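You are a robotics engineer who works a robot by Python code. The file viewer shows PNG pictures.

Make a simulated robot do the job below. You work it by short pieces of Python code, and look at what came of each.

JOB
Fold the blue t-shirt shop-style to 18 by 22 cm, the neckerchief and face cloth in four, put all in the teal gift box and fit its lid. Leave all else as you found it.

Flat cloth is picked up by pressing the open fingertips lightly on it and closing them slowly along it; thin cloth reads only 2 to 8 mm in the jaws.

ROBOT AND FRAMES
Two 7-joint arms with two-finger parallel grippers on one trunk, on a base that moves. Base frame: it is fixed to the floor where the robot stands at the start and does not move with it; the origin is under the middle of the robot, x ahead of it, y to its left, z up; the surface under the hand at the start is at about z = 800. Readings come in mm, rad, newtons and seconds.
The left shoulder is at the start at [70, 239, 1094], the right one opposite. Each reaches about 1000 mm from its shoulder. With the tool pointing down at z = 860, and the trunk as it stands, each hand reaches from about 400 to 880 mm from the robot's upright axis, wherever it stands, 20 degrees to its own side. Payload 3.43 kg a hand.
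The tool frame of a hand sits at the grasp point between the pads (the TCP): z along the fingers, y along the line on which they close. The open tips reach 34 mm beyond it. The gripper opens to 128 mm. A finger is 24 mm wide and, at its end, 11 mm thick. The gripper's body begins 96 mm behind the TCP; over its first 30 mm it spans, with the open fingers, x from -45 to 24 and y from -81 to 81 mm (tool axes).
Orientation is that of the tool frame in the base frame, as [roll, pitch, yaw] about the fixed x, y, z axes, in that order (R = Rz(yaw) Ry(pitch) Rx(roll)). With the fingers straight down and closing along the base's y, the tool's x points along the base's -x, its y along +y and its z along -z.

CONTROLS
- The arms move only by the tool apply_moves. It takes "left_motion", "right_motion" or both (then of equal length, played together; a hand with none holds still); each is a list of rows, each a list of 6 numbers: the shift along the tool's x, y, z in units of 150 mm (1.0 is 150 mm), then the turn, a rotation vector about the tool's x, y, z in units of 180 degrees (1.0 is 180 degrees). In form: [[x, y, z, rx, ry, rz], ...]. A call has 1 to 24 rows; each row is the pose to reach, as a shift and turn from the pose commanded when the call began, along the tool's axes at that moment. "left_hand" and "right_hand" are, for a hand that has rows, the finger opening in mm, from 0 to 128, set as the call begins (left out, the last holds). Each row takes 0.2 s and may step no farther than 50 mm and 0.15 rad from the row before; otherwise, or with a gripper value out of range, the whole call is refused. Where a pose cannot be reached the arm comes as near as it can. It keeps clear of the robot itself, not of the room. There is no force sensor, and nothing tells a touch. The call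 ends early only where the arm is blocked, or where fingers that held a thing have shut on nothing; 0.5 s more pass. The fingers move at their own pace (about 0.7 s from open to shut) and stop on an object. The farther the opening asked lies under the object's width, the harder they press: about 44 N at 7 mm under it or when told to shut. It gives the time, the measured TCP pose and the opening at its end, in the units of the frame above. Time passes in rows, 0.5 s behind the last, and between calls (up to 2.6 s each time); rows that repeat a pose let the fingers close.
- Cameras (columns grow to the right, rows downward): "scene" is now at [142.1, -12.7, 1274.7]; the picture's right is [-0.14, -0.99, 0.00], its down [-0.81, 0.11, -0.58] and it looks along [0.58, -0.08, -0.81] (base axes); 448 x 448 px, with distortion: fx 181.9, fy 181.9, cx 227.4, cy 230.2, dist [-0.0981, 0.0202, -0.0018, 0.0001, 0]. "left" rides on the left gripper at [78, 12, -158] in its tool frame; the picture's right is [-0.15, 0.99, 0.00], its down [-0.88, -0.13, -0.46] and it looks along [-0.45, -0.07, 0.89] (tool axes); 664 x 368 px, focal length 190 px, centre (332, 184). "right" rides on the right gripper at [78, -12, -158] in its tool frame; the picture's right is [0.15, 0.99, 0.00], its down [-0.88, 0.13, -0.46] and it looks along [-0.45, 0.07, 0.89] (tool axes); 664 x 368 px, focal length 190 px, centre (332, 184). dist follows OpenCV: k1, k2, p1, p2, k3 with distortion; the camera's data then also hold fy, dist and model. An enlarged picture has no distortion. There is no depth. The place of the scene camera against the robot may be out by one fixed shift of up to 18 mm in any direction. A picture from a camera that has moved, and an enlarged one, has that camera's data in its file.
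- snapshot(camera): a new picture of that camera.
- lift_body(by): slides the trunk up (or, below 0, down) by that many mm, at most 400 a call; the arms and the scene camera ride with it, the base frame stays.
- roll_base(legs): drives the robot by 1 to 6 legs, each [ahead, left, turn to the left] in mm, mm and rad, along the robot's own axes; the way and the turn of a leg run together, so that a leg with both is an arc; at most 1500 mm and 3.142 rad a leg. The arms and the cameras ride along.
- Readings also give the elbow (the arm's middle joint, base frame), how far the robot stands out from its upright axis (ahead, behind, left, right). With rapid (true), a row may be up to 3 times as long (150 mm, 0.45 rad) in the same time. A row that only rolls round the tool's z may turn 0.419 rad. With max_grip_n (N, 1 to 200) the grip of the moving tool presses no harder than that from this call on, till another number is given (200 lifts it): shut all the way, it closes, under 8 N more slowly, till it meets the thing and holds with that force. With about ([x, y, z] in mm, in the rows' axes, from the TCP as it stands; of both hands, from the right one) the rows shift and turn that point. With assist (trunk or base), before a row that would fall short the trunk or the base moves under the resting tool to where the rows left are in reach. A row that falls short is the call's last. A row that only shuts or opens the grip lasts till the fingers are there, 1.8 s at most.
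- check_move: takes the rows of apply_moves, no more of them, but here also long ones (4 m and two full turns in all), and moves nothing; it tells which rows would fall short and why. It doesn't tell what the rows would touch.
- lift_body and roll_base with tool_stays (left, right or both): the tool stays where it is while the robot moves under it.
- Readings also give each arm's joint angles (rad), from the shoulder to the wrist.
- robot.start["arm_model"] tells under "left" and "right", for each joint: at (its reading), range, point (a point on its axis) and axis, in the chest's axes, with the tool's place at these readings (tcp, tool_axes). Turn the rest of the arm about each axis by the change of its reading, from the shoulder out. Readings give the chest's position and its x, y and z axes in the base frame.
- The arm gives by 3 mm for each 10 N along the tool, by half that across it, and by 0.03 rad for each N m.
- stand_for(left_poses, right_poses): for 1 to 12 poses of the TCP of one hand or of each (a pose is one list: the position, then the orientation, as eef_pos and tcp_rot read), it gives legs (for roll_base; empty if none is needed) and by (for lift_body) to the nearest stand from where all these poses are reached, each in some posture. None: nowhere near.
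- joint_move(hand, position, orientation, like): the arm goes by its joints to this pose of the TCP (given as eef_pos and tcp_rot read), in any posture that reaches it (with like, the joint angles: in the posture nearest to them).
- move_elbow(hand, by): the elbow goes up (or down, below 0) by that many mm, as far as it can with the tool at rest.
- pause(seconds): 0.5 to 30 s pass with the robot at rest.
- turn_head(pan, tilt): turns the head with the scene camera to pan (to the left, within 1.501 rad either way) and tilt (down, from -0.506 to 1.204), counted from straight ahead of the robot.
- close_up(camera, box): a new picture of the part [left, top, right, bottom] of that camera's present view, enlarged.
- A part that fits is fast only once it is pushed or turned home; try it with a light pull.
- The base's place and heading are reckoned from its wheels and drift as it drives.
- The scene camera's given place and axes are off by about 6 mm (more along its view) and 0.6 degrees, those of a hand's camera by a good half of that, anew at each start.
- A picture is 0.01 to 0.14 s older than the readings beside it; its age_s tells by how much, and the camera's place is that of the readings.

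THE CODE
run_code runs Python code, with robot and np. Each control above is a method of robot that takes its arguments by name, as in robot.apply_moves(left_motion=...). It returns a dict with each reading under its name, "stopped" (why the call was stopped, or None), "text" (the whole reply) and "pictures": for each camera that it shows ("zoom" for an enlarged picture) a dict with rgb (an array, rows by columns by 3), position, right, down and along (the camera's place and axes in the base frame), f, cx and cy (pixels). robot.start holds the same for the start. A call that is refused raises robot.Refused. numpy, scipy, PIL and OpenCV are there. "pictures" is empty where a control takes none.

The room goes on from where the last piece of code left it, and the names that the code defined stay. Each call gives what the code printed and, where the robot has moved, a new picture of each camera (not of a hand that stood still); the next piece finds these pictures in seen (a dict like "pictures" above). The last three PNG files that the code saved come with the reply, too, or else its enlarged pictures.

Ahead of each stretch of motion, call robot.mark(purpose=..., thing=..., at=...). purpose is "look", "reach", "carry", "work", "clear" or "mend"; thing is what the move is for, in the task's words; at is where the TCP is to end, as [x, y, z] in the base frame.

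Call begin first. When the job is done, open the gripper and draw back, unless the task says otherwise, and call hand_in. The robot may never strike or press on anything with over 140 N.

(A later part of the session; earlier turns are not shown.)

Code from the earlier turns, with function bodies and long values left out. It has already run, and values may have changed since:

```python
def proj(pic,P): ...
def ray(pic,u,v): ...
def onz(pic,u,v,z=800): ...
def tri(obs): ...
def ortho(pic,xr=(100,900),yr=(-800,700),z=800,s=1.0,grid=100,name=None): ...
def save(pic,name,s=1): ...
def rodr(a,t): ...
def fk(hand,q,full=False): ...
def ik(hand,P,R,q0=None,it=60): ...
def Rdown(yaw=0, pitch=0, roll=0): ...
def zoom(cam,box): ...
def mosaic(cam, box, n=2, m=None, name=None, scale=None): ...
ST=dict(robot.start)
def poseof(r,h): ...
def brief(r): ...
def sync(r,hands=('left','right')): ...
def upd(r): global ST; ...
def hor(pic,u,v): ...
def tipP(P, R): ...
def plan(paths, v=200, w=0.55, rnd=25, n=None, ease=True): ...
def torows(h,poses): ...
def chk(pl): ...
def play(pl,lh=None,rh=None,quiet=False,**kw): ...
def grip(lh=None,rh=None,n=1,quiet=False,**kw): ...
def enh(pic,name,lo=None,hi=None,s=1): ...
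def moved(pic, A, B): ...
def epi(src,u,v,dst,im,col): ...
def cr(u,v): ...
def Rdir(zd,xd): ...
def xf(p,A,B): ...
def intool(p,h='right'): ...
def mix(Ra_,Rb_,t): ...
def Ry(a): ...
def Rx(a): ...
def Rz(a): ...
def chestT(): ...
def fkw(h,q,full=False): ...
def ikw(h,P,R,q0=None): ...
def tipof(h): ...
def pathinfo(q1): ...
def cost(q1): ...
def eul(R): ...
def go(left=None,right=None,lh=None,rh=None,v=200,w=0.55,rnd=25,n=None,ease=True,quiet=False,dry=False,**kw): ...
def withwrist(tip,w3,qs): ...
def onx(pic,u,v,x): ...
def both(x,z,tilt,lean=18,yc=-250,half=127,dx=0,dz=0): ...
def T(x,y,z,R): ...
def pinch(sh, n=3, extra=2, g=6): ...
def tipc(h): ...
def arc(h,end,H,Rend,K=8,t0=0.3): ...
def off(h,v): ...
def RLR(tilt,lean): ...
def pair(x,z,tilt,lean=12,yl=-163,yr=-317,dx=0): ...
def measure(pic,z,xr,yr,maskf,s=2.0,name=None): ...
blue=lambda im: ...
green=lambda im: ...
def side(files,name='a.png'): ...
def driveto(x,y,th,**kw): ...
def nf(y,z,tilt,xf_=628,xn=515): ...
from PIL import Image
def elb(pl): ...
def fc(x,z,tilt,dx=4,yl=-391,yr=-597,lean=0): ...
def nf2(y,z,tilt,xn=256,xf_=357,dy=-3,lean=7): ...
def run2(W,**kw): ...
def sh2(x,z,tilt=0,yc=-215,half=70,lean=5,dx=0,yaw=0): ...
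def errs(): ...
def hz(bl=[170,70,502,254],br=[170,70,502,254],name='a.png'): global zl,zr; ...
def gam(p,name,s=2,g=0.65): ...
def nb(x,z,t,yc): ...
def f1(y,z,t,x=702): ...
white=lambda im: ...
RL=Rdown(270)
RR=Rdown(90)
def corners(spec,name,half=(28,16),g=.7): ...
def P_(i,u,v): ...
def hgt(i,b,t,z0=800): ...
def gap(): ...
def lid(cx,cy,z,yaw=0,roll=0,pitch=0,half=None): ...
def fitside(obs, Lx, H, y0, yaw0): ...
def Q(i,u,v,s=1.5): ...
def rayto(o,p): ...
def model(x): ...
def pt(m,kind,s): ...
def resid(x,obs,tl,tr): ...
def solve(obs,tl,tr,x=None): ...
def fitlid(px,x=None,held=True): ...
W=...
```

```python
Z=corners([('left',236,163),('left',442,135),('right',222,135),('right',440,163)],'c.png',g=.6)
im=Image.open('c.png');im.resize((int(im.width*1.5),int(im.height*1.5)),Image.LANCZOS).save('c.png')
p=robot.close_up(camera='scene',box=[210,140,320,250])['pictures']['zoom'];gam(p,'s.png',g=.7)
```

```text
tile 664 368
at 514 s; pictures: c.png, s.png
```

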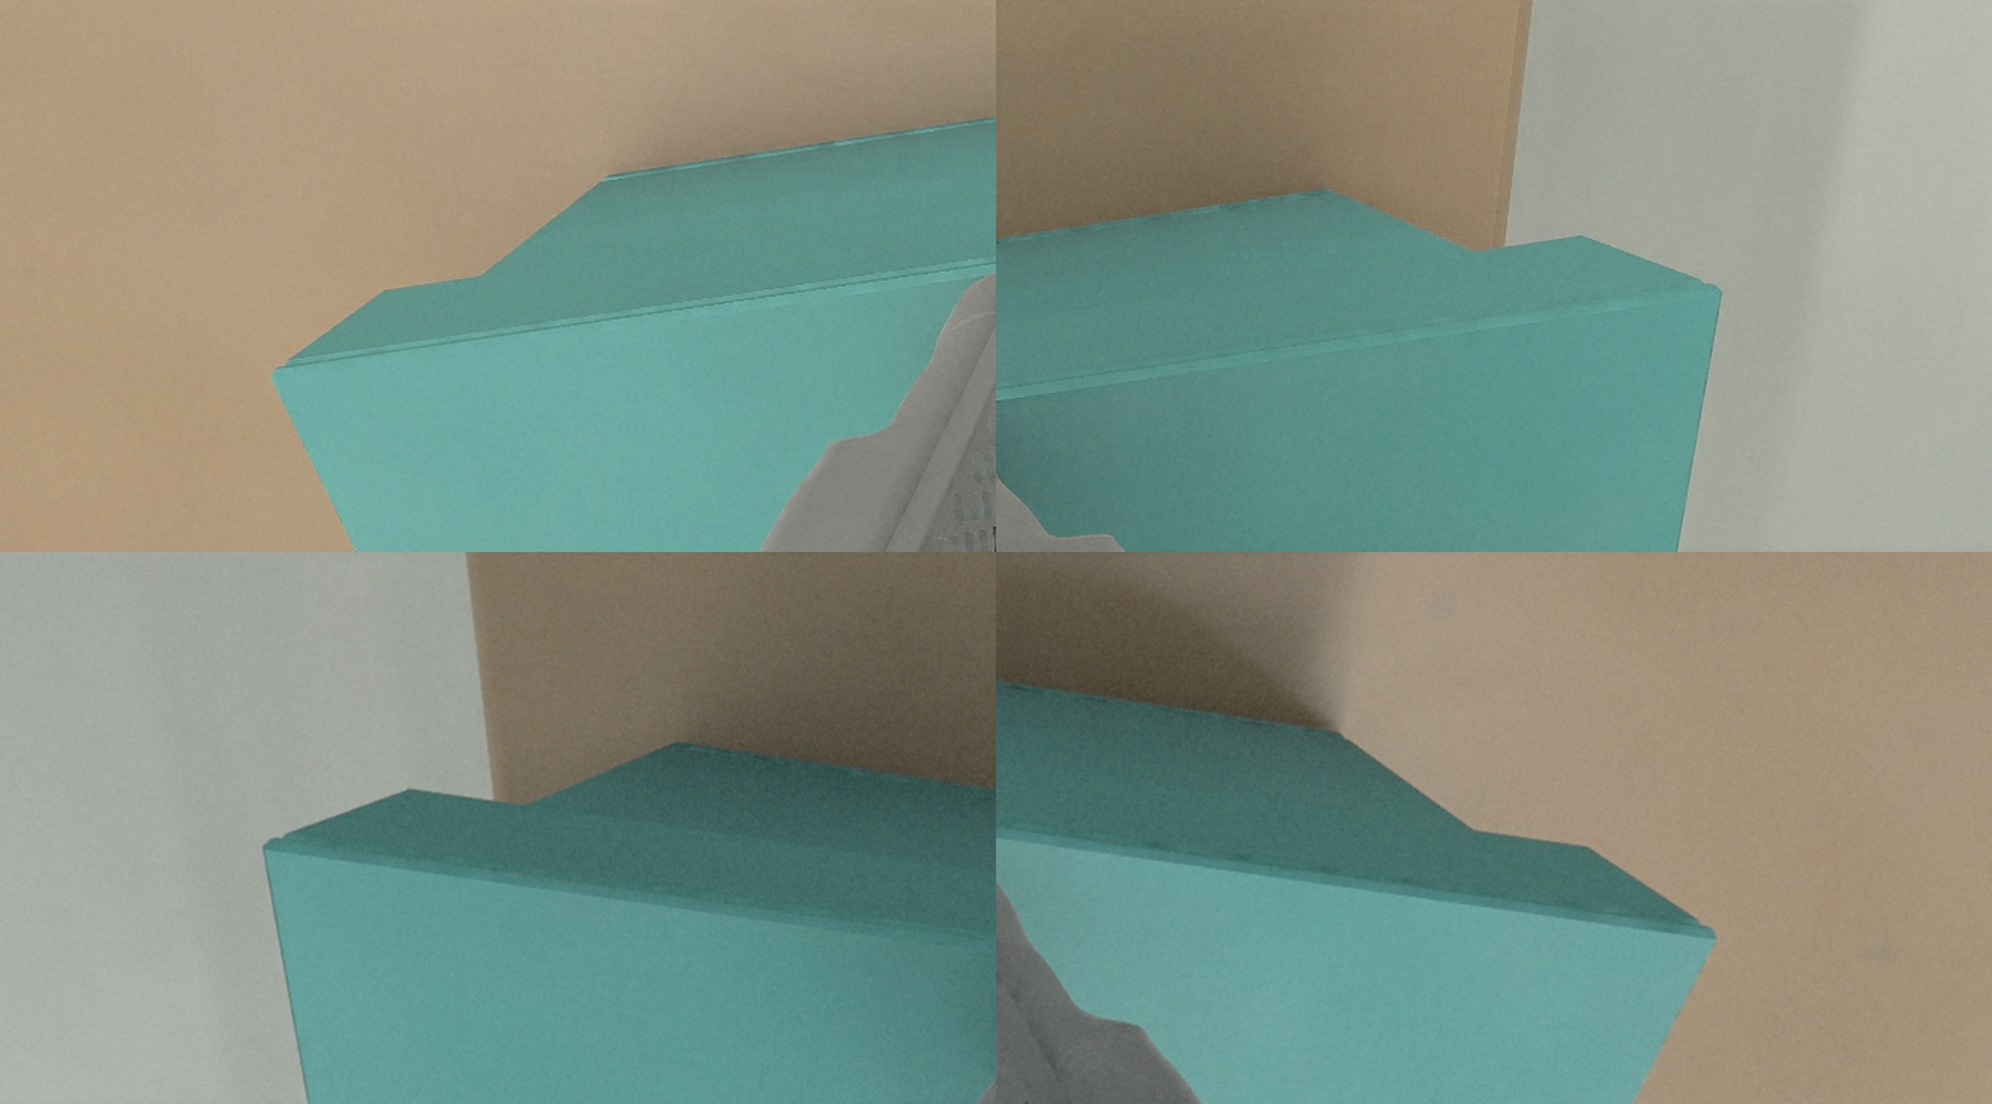

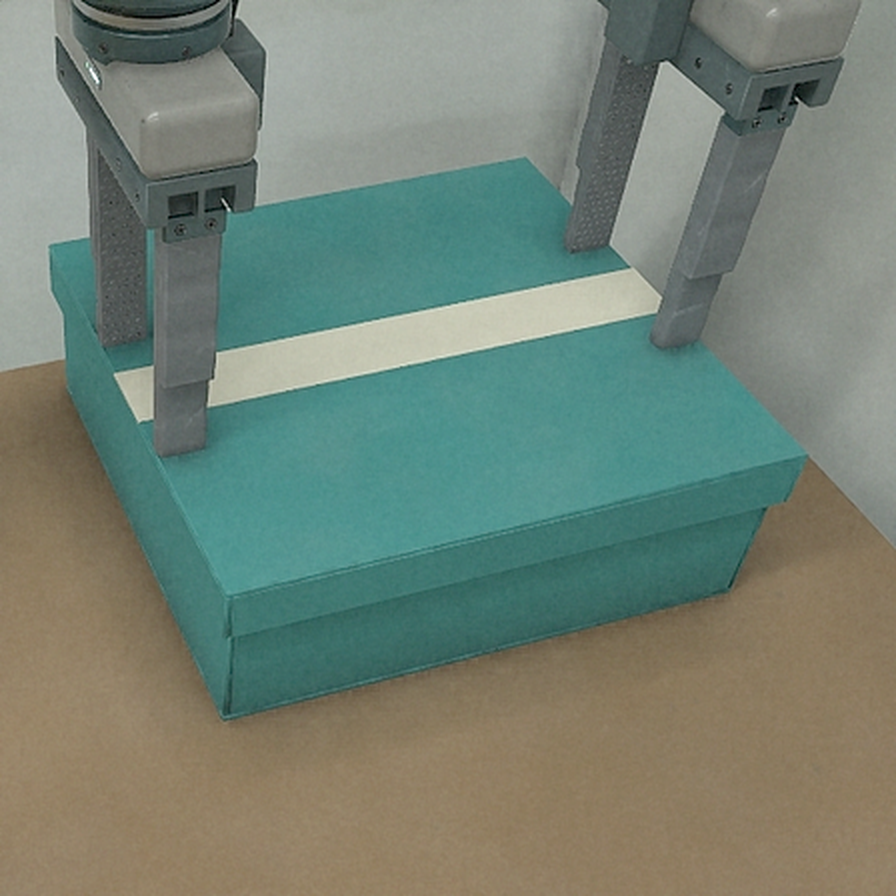

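```python
X5,m5=fitlid([((608,176),(386,290),(271,375)),((1325,189),(1582,235),(1722,291)),((678,742),(409,789),(263,848)),((1336,731),(1588,847),(1717,938))],held=False)
```

```text
{'bx': 687.59, 'by': -707.36, 'byaw': 0.49, 'Bx': 275.05, 'By': 283.55, 'Hb': 93.66, 'lx': 687.92, 'ly': -707.27, 'lz': 866.3, 'lroll': -0.1, 'lpitch': 0.05, 'lyaw': 0.52, 'Lx': 284.87, 'Ly': 294.11, 'H': 29.58, 'l0x': 668.26, 'l0y': -350.74, 'l0yaw': -0.01, 'tw': 1.02}
cams [ 4.92 -4.92 -5.56  0.   -0.3   0.28 -1.73 -0.89  3.05 -0.06 -0.05  0.14] max res 1.6 rms 0.6
lid-box dx 0.33±0.37 dy 0.08±0.27 dyaw 0.04±0.06  height over rim -27.4
at 514 s; pictures: none, as the robot has not moved
```

```python
robot.mark(purpose='reach',thing='lid of the teal gift box',at=[689,-550,915])
W=[lid(690,-708.8,907,.6,0,0,134),lid(690,-708.8,907,.6,0,0,164.5),lid(690,-708.8,881,.6,0,0,164.5),lid(690,-708.6,881,.6,0,0,157.3)]
run2(W,v=50,rnd=4)
gap()
def four(name):
    global Z
    Z=corners([('left',228,188),('left',446,158),('right',218,158),('right',444,190)],name,g=.6)
    im=Image.open(name);im.resize((int(im.width*1.5),int(im.height*1.5)),Image.LANCZOS).save(name)
four('c0.png');Z0=Z;ST0=dict(ST)
robot.mark(purpose='work',thing='lid of the teal gift box',at=[689,-550,922])
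run2([lid(690,-708.6,888,.6,0,0,157.3)],v=12)
gap();errs()
four('c1.png')
```

```text
t=516.3 stop=None base=[10.5, -353.9, -0.298] chest=[16.8, -356.8, 1158.9]
 left: [ 688.5 -549.7  915. ] w=79.9 err=[0.1 1.6 0. ] [ 0.007 -0.002 -0.001] elbow=[569.0, -232.0, 1192.0] q=[1.663, 0.173, -1.756, 1.21, -1.431, 1.447, 2.901]
 right: [ 692.2 -868.7  914.8] w=80.3 err=[ 0.6 -2.8 -0.2] [-0.007  0.    -0.002] elbow=[349.0, -864.0, 1163.0] q=[1.585, 0.428, -1.625, 0.826, -1.538, 1.541, 1.658]
L [ 688.6 -549.5  881. ] R [ 692.2 -868.9  880.8] gap 319.5 cmd 314.6 squeeze 4.9
tile 664 368
t=517.7 stop=None base=[10.5, -353.8, -0.298] chest=[17.2, -356.9, 1158.8]
 left: [ 688.6 -550.1  920.8] w=79.9 err=[ 0.2  1.2 -1.2] [ 0.009 -0.002 -0.003] elbow=[568.0, -233.0, 1196.0] q=[1.67, 0.171, -1.754, 1.208, -1.426, 1.457, 2.899]
 right: [ 692.1 -868.8  920. ] w=80.3 err=[ 0.5 -2.9 -2. ] [-0.003  0.    -0.002] elbow=[348.0, -865.0, 1166.0] q=[1.592, 0.429, -1.623, 0.827, -1.534, 1.548, 1.658]
L [ 688.7 -549.8  886.8] R [ 692.1 -868.9  886. ] gap 319.1 cmd 314.6 squeeze 4.5
left tip [ 688.7 -549.8  886.8] cmd [ 688.4 -551.3  888. ] rot err [ 0.009 -0.002 -0.003] w 79.9
right tip [ 692.1 -868.9  886. ] cmd [ 691.6 -865.9  888. ] rot err [-0.003  0.    -0.002] w 80.3
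tile 664 368
at 518 s; pictures: scene, right, left, c0.png, c1.png
```

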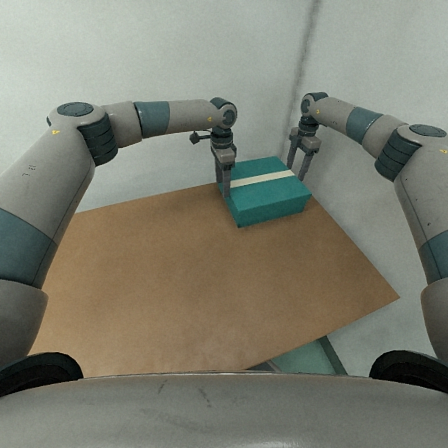

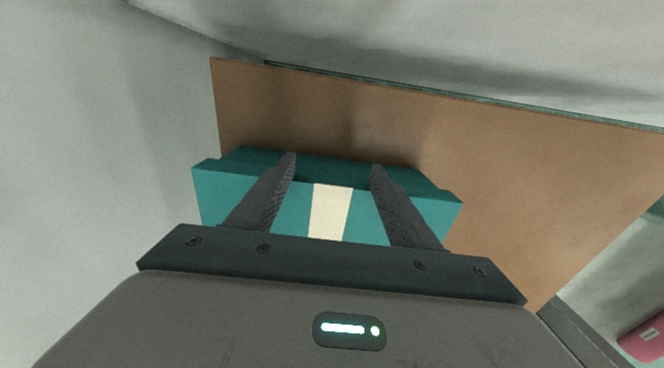

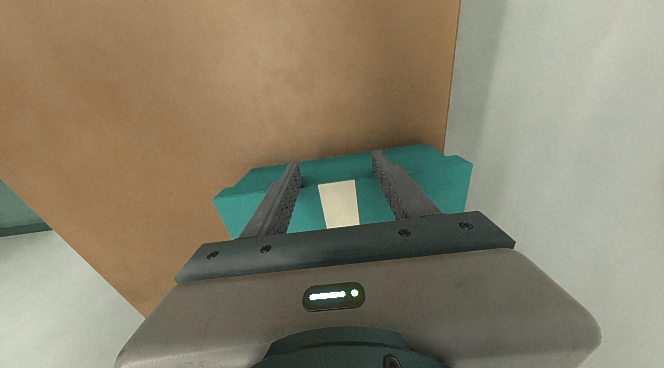

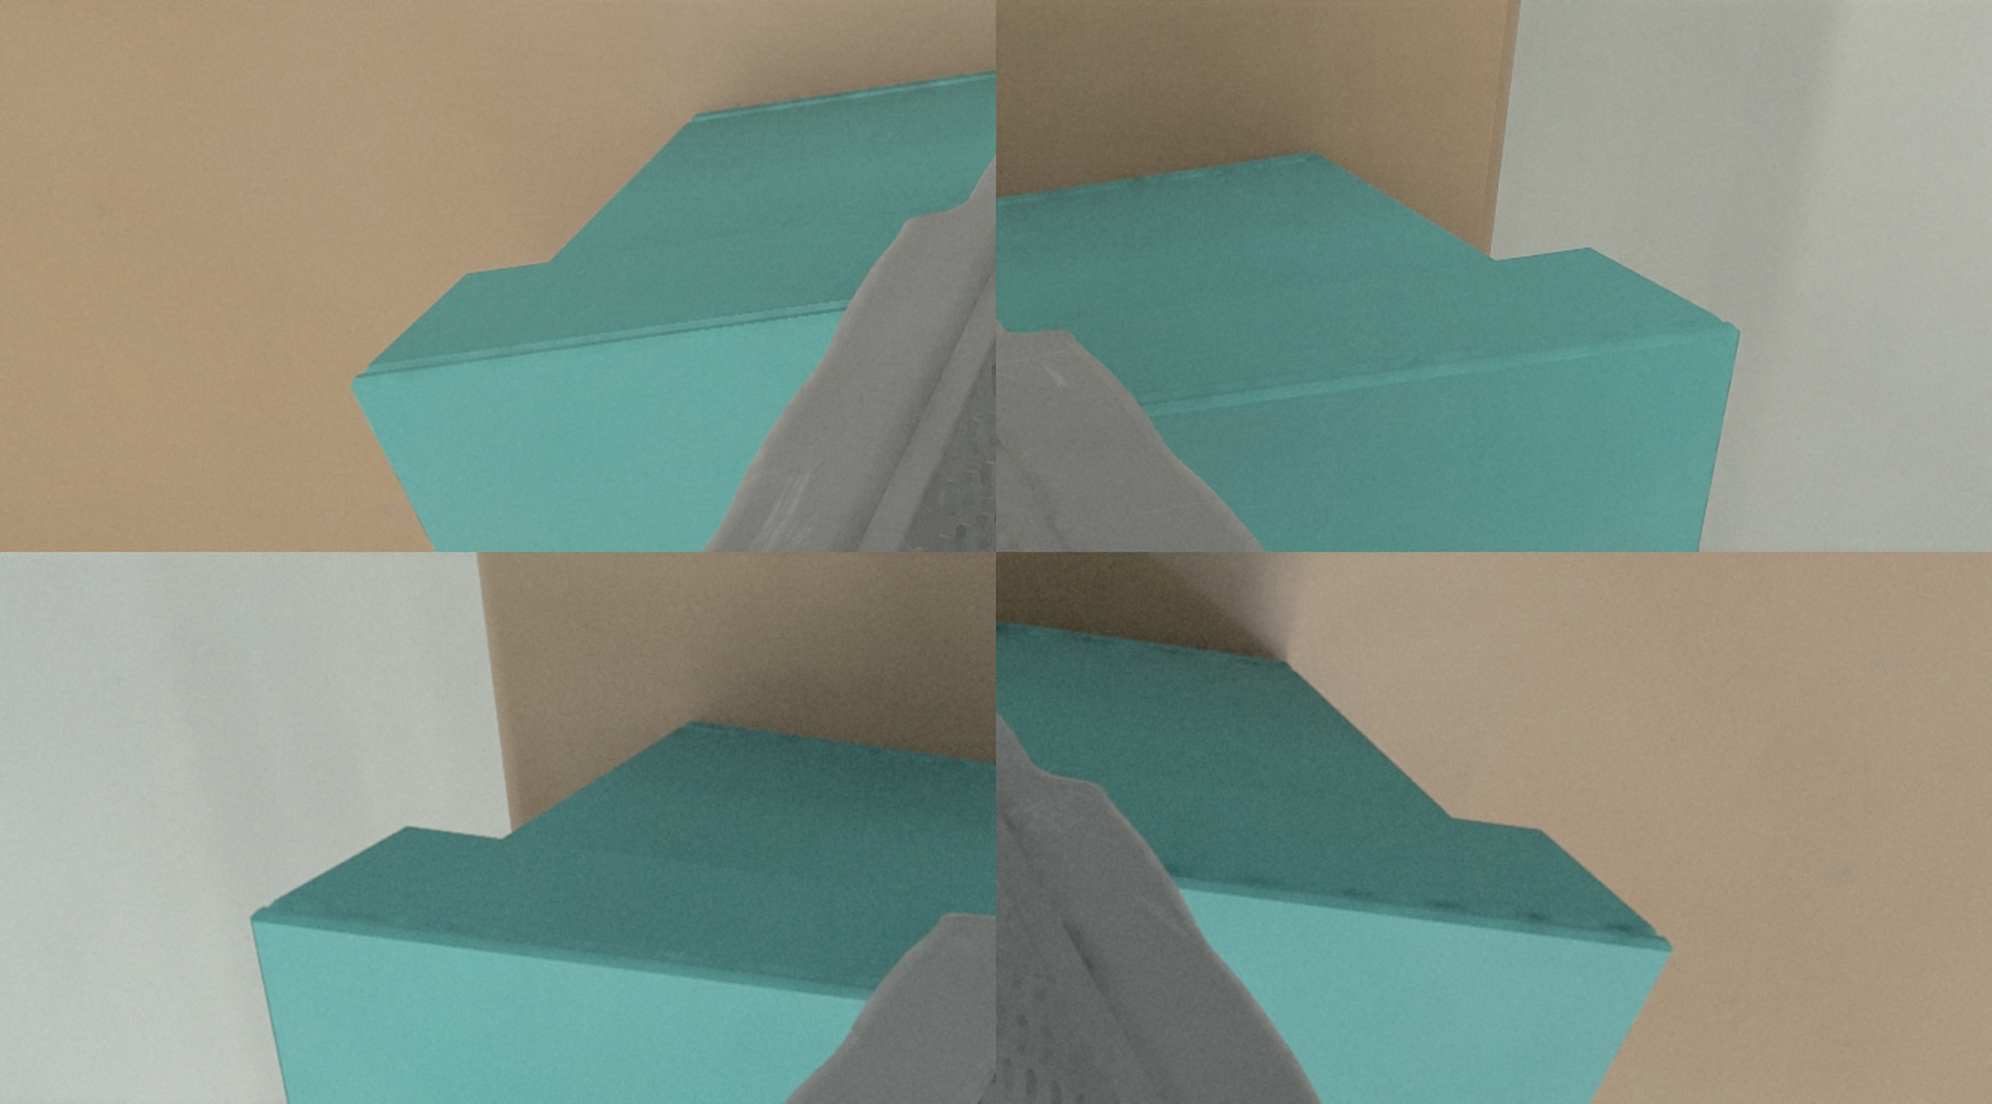

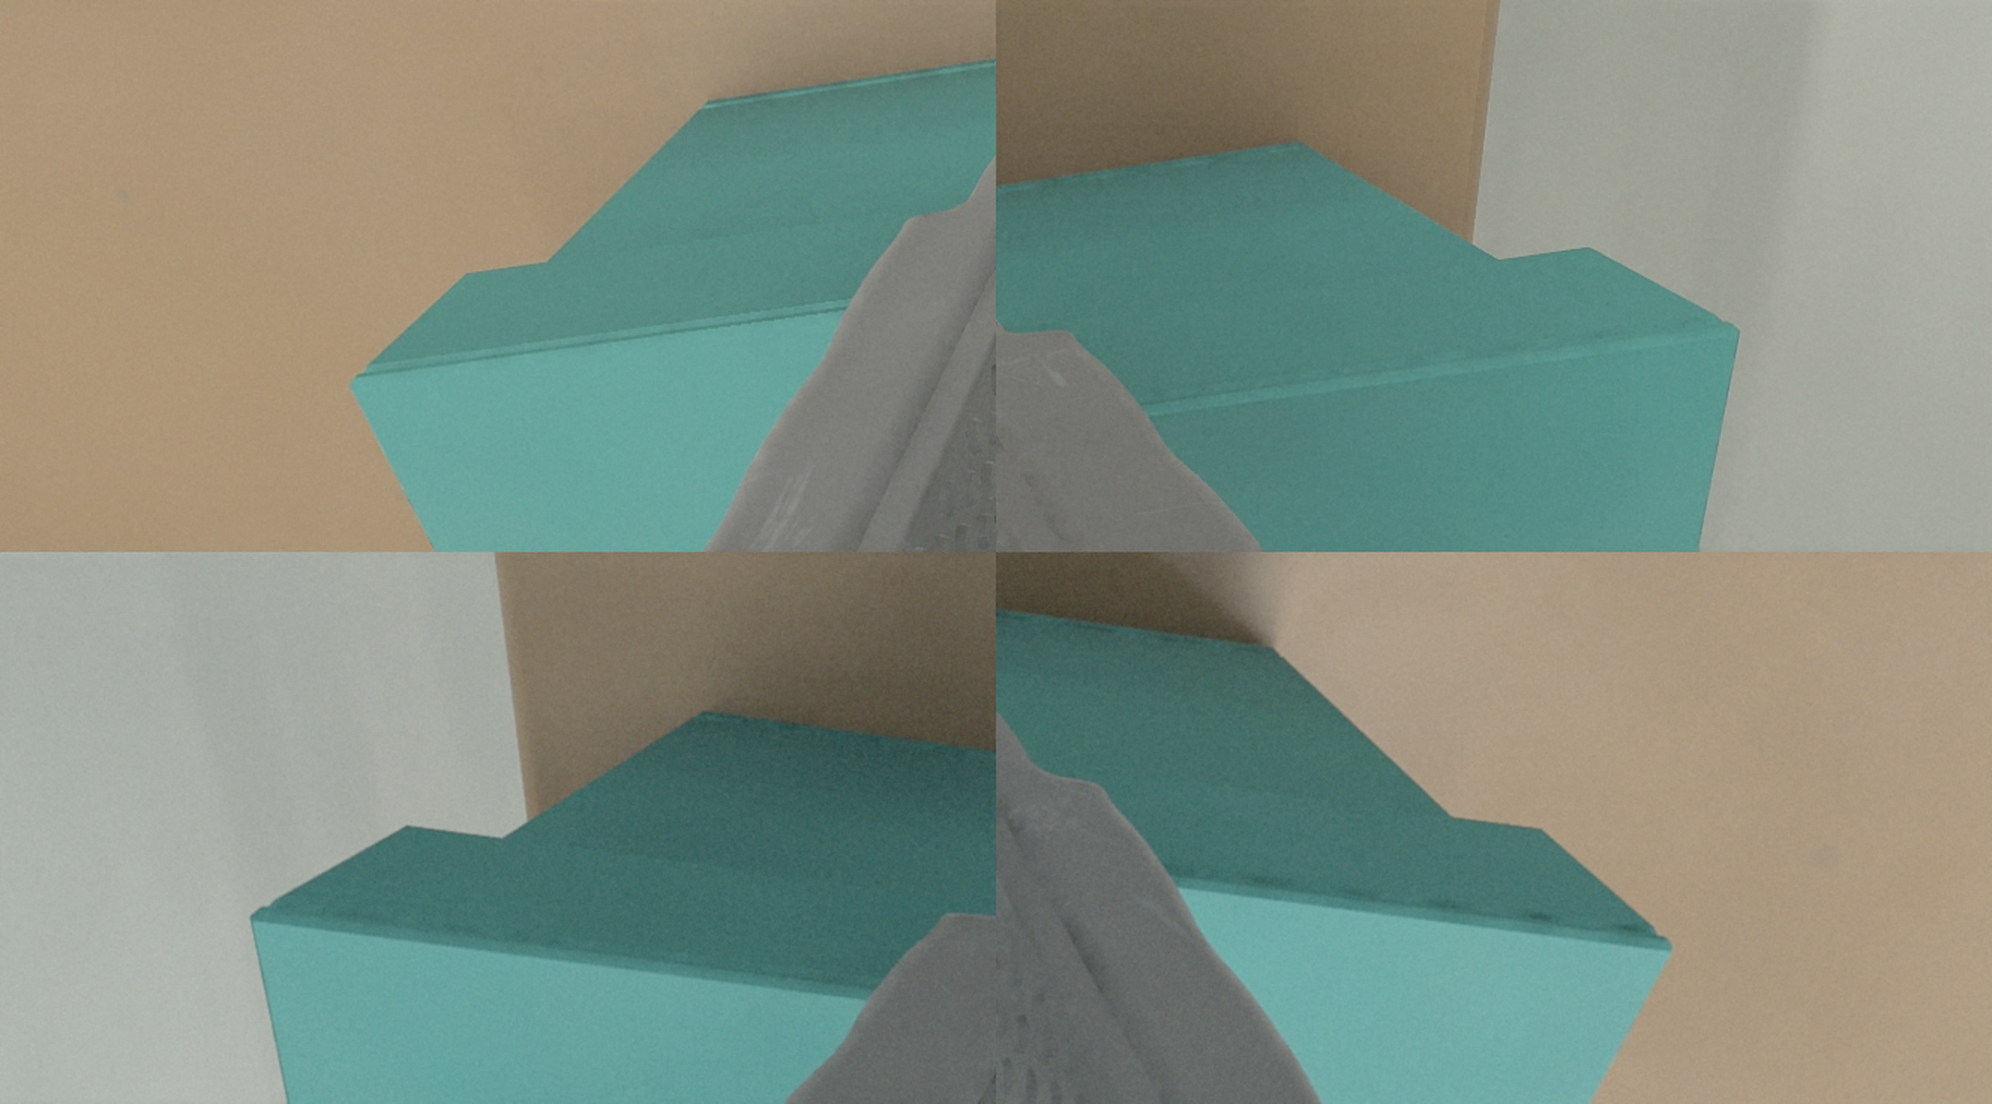

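```python
Z1=Z;ST1=ST
Z=Z0;ST=ST0
try:
    print('after press, gripped');X6,m6=fitlid([((696,114),(467,273),(350,384)),((1315,153),(1590,247),(1740,331)),((691,722),(407,827),(250,917)),((1286,662),(1541,829),(1672,947))])
finally:
    Z=Z1;ST=ST1
print('pulled');X7,m7=fitlid([((707,101),(467,273),(350,384)),((1300,142),(1590,247),(1740,331)),((706,711),(407,826),(250,916)),((1273,647),(1541,829),(1672,947))])
```

```text
after press, gripped
{'bx': 688.83, 'by': -708.56, 'byaw': 0.5, 'Bx': 274.61, 'By': 283.85, 'Hb': 93.21, 'lx': 689.11, 'ly': -708.32, 'lz': 867.49, 'lroll': -0.05, 'lpitch': 0.01, 'lyaw': 0.52, 'Lx': 283.48, 'Ly': 294.91, 'H': 29.34, 'l0x': 669.48, 'l0y': -351.92, 'l0yaw': 0.03, 'tw': 1.4}
cams [ 3.99 -4.31 -4.59 -0.05 -0.36  0.22 -0.37 -1.56  3.9   0.04 -0.07  0.15] max res 1.5 rms 0.6
lid-box dx 0.28±0.34 dy 0.24±0.29 dyaw 0.03±0.06  height over rim -25.7
pulled
{'bx': 688.59, 'by': -708.55, 'byaw': 0.51, 'Bx': 274.54, 'By': 283.93, 'Hb': 93.24, 'lx': 688.89, 'ly': -708.47, 'lz': 873.06, 'lroll': 0.07, 'lpitch': 0.05, 'lyaw': 0.52, 'Lx': 283.44, 'Ly': 294.81, 'H': 29.33, 'l0x': 669.25, 'l0y': -351.87, 'l0yaw': 0.03, 'tw': 1.34}
cams [ 4.01 -4.4  -4.49 -0.03 -0.37  0.21 -0.5  -1.17  3.83  0.06 -0.06  0.15] max res 1.6 rms 0.63
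lid-box dx 0.30±0.35 dy 0.07±0.30 dyaw 0.01±0.06  height over rim -20.2
at 518 s; pictures: none, as the robot has not moved
```

```python
robot.mark(purpose='work',thing='lid of the teal gift box',at=[689,-550,945])
run2([lid(689.8,-708.6,911.5,.6,0,0,157.3)],v=35)
gap();errs()
four('c1.png')
```

```text
t=519.2 stop=None base=[10.5, -353.8, -0.298] chest=[17.1, -356.9, 1158.8]
 left: [ 689.  -550.   943.6] w=79.9 err=[ 0.8  1.3 -1.9] [ 0.009 -0.002 -0.003] elbow=[567.0, -232.0, 1209.0] q=[1.7, 0.171, -1.738, 1.206, -1.408, 1.485, 2.896]
 right: [ 692.3 -868.8  943.6] w=80.3 err=[ 0.9 -2.9 -1.9] [-0.002  0.    -0.004] elbow=[348.0, -864.0, 1178.0] q=[1.621, 0.428, -1.616, 0.822, -1.525, 1.58, 1.656]
L [ 689.1 -549.7  909.6] R [ 692.3 -868.9  909.6] gap 319.2 cmd 314.6 squeeze 4.6
left tip [ 689.1 -549.7  909.6] cmd [ 688.2 -551.3  911.5] rot err [ 0.009 -0.002 -0.003] w 79.9
right tip [ 692.3 -868.9  909.6] cmd [ 691.4 -865.9  911.5] rot err [-0.002  0.    -0.004] w 80.3
tile 664 368
at 519 s; pictures: scene, right, left, c1.png
```

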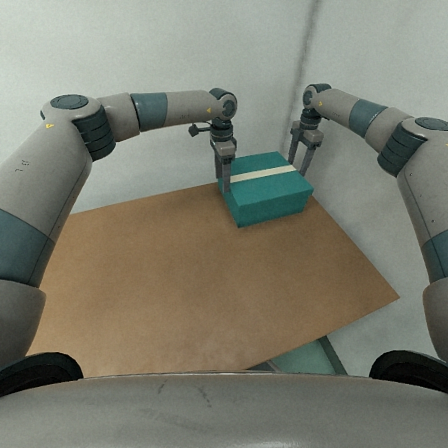

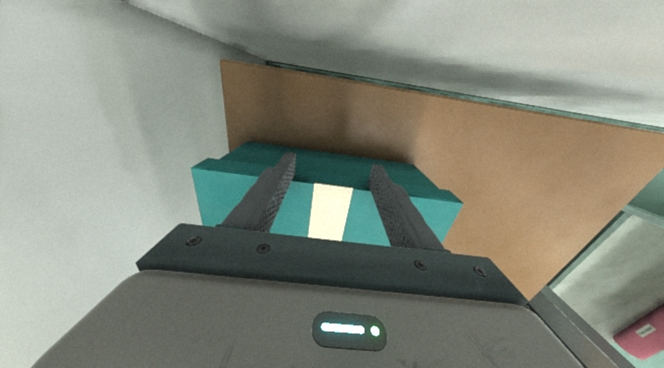

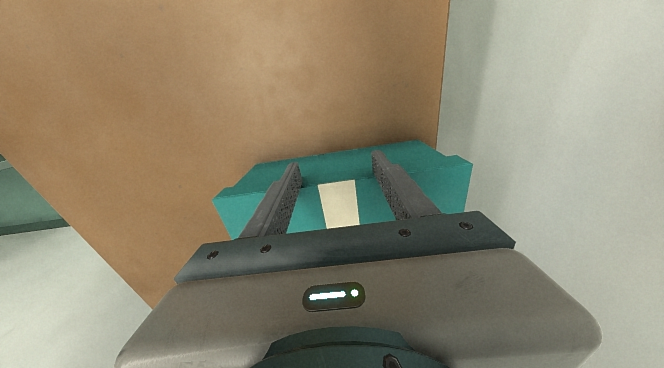

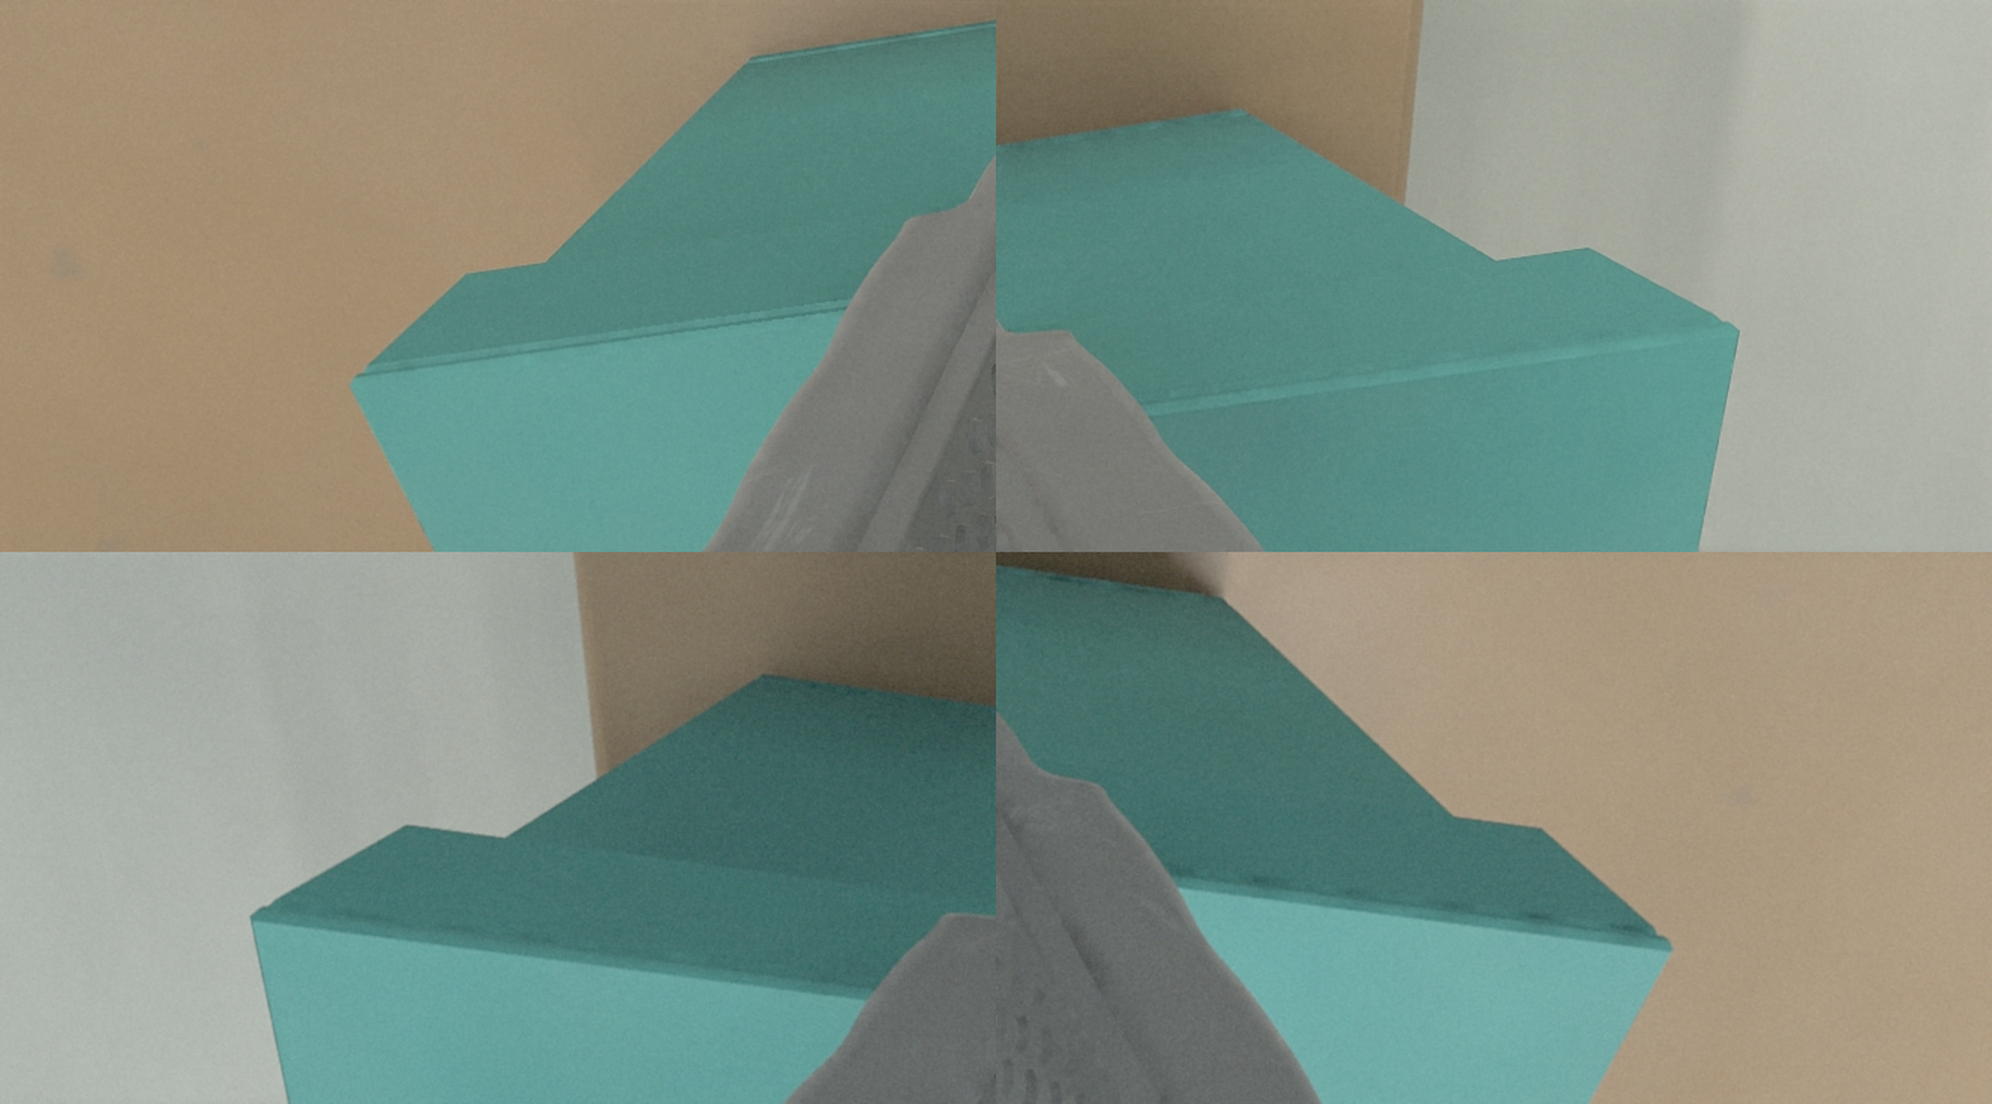

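```python
robot.mark(purpose='carry',thing='lid of the teal gift box',at=[689,-550,914])
run2([lid(689.8,-708.6,879.8,.6,0,0,157.3)],v=25)
gap()
ez=[tipof(h)[2]-tipc(h)[2] for h in('left','right')];print(ez)
four('c1.png')
```

```text
t=521.3 stop=None base=[10.5, -353.8, -0.298] chest=[16.8, -356.7, 1158.8]
 left: [ 688.8 -550.1  913.1] w=79.9 err=[ 0.6  1.2 -0.7] [ 0.007 -0.002 -0.003] elbow=[568.0, -233.0, 1191.0] q=[1.66, 0.169, -1.756, 1.206, -1.435, 1.447, 2.899]
 right: [ 692.2 -868.9  913.2] w=80.3 err=[ 0.8 -3.  -0.6] [-0.003  0.    -0.002] elbow=[348.0, -864.0, 1162.0] q=[1.581, 0.428, -1.621, 0.824, -1.538, 1.539, 1.656]
L [ 688.9 -549.9  879.1] R [ 692.2 -869.   879.2] gap 319.1 cmd 314.6 squeeze 4.6
[np.float64(-0.6991238831941473), np.float64(-0.5998441792987705)]
tile 664 368
at 521 s; pictures: scene, right, left, c1.png
```

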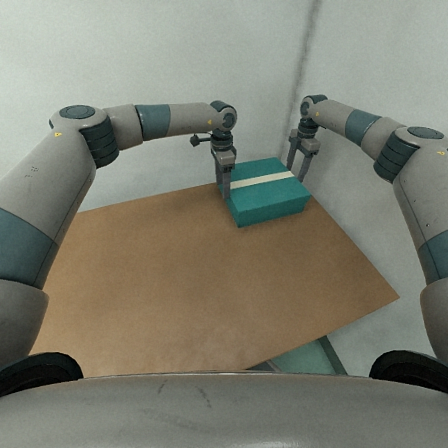

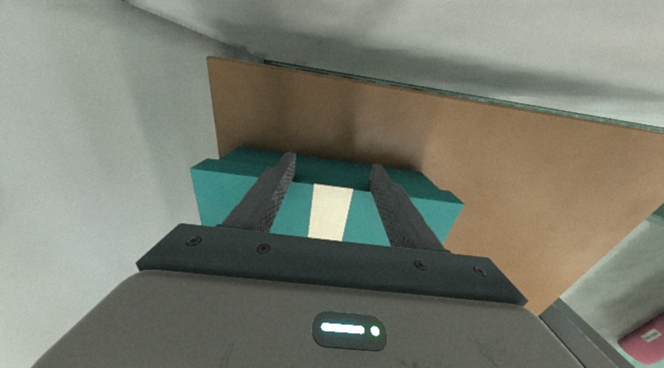

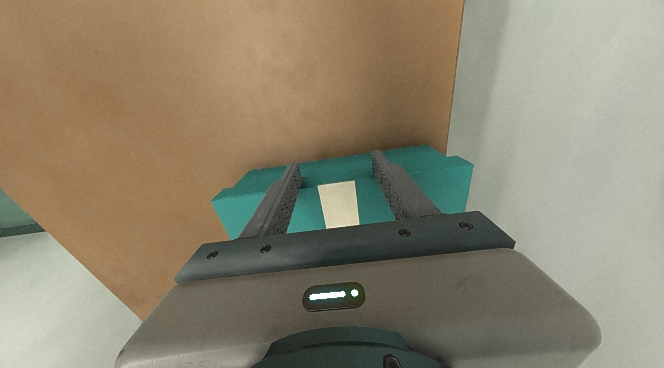

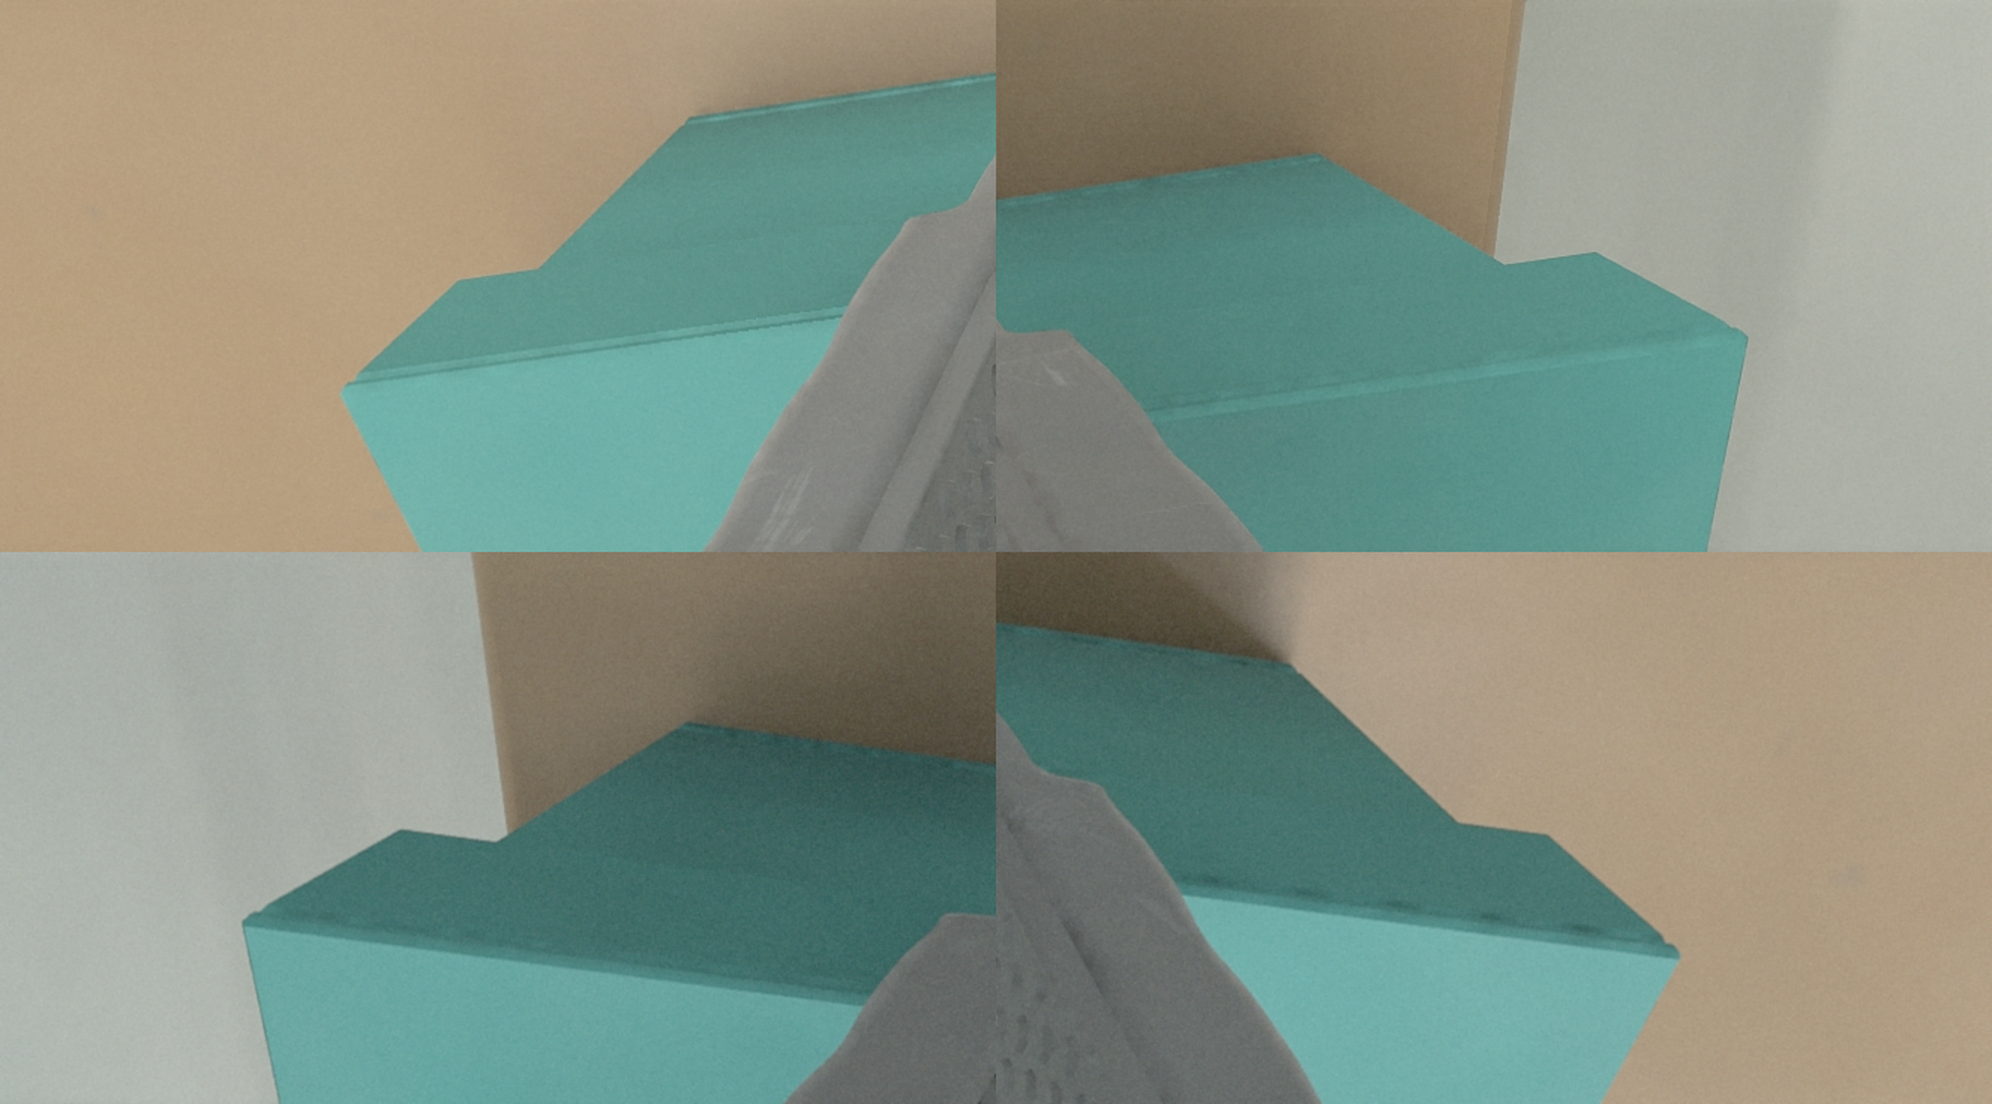

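```python
X8,m8=fitlid([((690,117),(459,280),(341,392)),((1319,154),(1596,252),(1748,337)),((687,723),(401,830),(243,921)),((1292,664),(1548,835),(1681,955))])
robot.mark(purpose='work',thing='lid of the teal gift box',at=[689,-575,922])
W=[lid(690,-708.8,881,.6,0,0,164),lid(690,-708.8,906,.6,0,0,164),lid(690,-708.8,908,.6,0,0,134),lid(690,-708.8,899,.6,0,0,134)]
run2(W,v=50,rnd=5,quiet=True)
run2([lid(690,-708.8,887.5,.6,0,0,134)],v=15)
gap();errs()
```

```text
{'bx': 688.77, 'by': -708.53, 'byaw': 0.52, 'Bx': 274.64, 'By': 283.94, 'Hb': 93.24, 'lx': 689.1, 'ly': -708.53, 'lz': 867.31, 'lroll': -0.05, 'lpitch': 0.04, 'lyaw': 0.53, 'Lx': 283.53, 'Ly': 294.76, 'H': 29.31, 'l0x': 669.36, 'l0y': -351.86, 'l0yaw': 0.04, 'tw': 1.39}
cams [ 4.06 -4.44 -4.66 -0.05 -0.36  0.2  -0.48 -1.36  3.83  0.06 -0.06  0.15] max res 1.6 rms 0.62
lid-box dx 0.33±0.34 dy -0.00±0.30 dyaw 0.01±0.06  height over rim -25.9
t=525.2 stop=None base=[10.5, -353.8, -0.298] chest=[13.3, -354.8, 1159.1]
 left: [ 688.1 -574.   930.2] w=79.9 err=[-0.5  0.8  8.7] [-0.     0.    -0.002] elbow=[562.0, -260.0, 1195.0] q=[1.667, 0.106, -1.738, 1.11, -1.415, 1.473, 2.869]
 right: [ 691.  -842.7  929.9] w=80.3 err=[-0.4  0.1  8.4] [-0.  0.  0.] elbow=[351.0, -861.0, 1169.0] q=[1.599, 0.417, -1.614, 0.871, -1.531, 1.56, 1.714]
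L [ 688.1 -574.   896.2] R [ 691.  -842.7  895.9] gap 268.7 cmd 268.0 squeeze 0.7
left tip [ 688.1 -574.   896.2] cmd [ 688.6 -574.8  887.5] rot err [-0.     0.    -0.002] w 79.9
right tip [ 691.  -842.7  895.9] cmd [ 691.4 -842.8  887.5] rot err [-0.  0.  0.] w 80.3
at 525 s; pictures: scene, right, left
```

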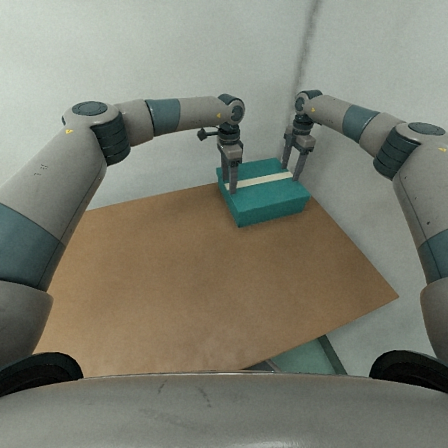

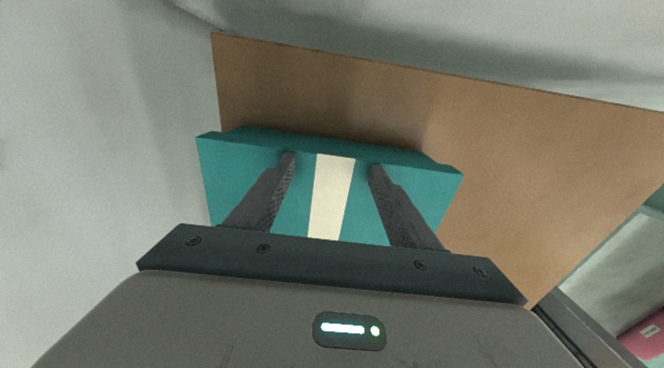

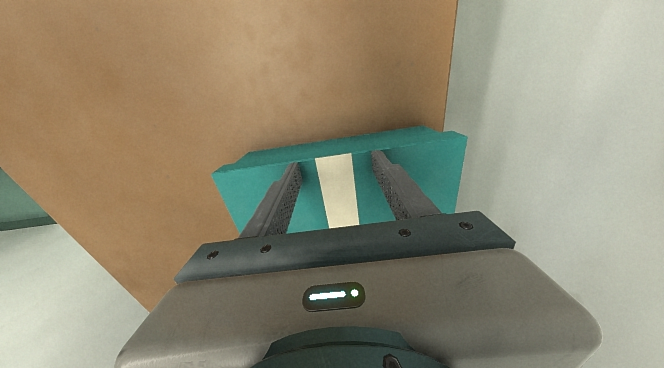

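```python
Lp=[T(688,-575,950,RL),T(660,-470,1000,Rdown(258)),T(590,-330,1010,Rdown(235))]
Rp=[T(691,-843,950,RR),T(672,-730,1000,RR),T(600,-590,1010,RR)]
pl=go(left=Lp,right=Rp,v=180,rnd=30,dry=True)
robot.mark(purpose='clear',thing='teal gift box',at=[590,-330,1044])
go(left=Lp,right=Rp,v=180,rnd=30)
p=robot.close_up(camera='scene',box=[205,140,325,260])['pictures']['zoom'];gam(p,'s.png',g=.7)
```

```text
12 rows every row is in reach
t=529.1 stop=None base=[10.5, -353.8, -0.298] chest=[16.5, -354.9, 1158.5]
 left: [ 590.4 -330.3 1043.6] w=79.9 err=[ 0.4 -0.3 -0.4] [0.005 0.001 0.   ] elbow=[539.0, 4.0, 1259.0] q=[1.873, 0.721, -1.634, 1.95, -1.312, 1.62, 2.487]
 right: [ 600.1 -590.4 1043.5] w=80.3 err=[ 0.1 -0.4 -0.5] [-0.     0.002  0.002] elbow=[361.0, -831.0, 1246.0] q=[1.782, 0.342, -1.559, 1.529, -1.377, 1.66, 2.466]
at 529 s; pictures: scene, right, left, s.png
```

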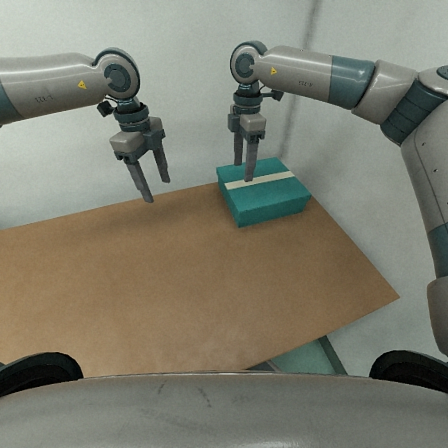

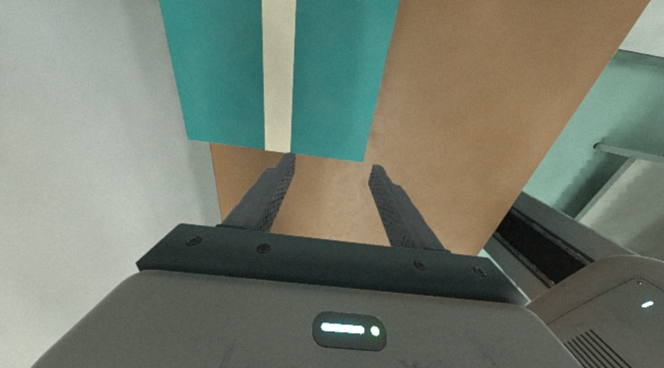

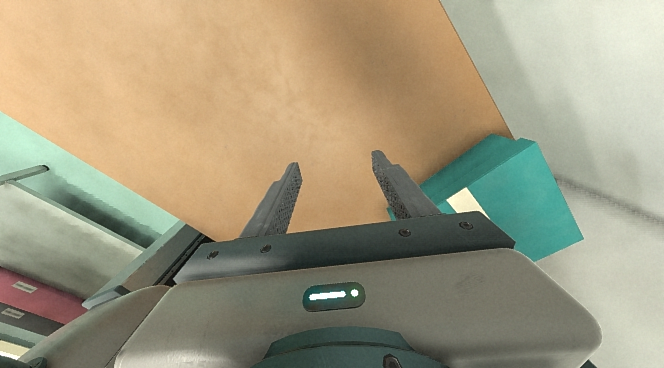

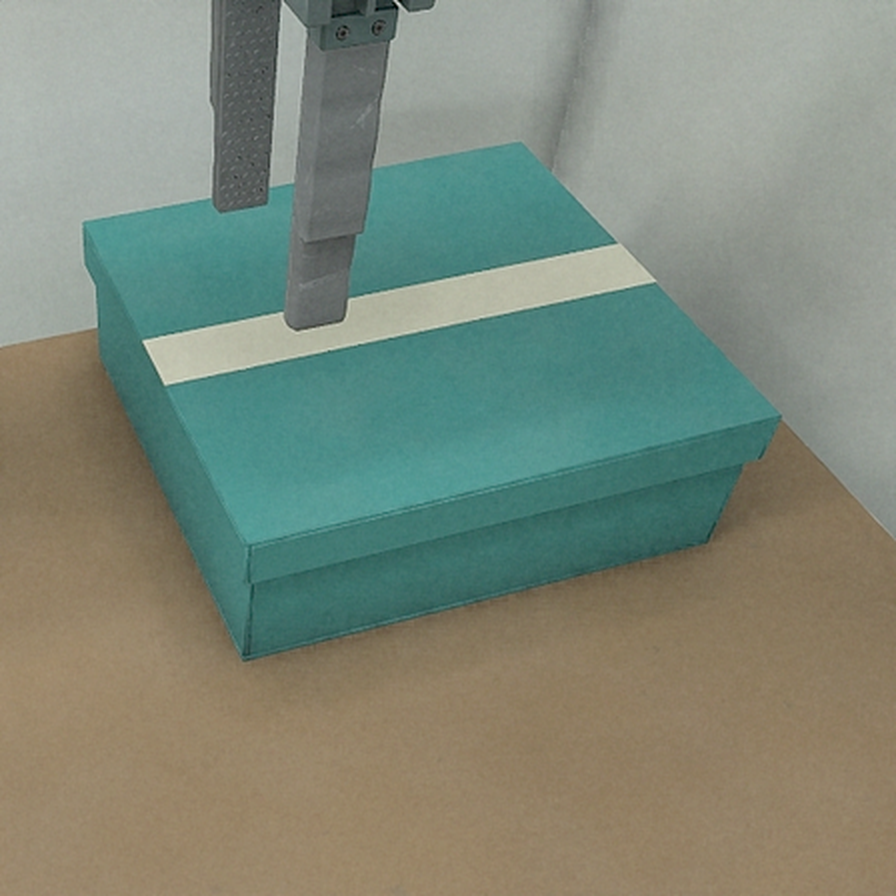

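Request:
hand_in()

```text
Handed in.
```

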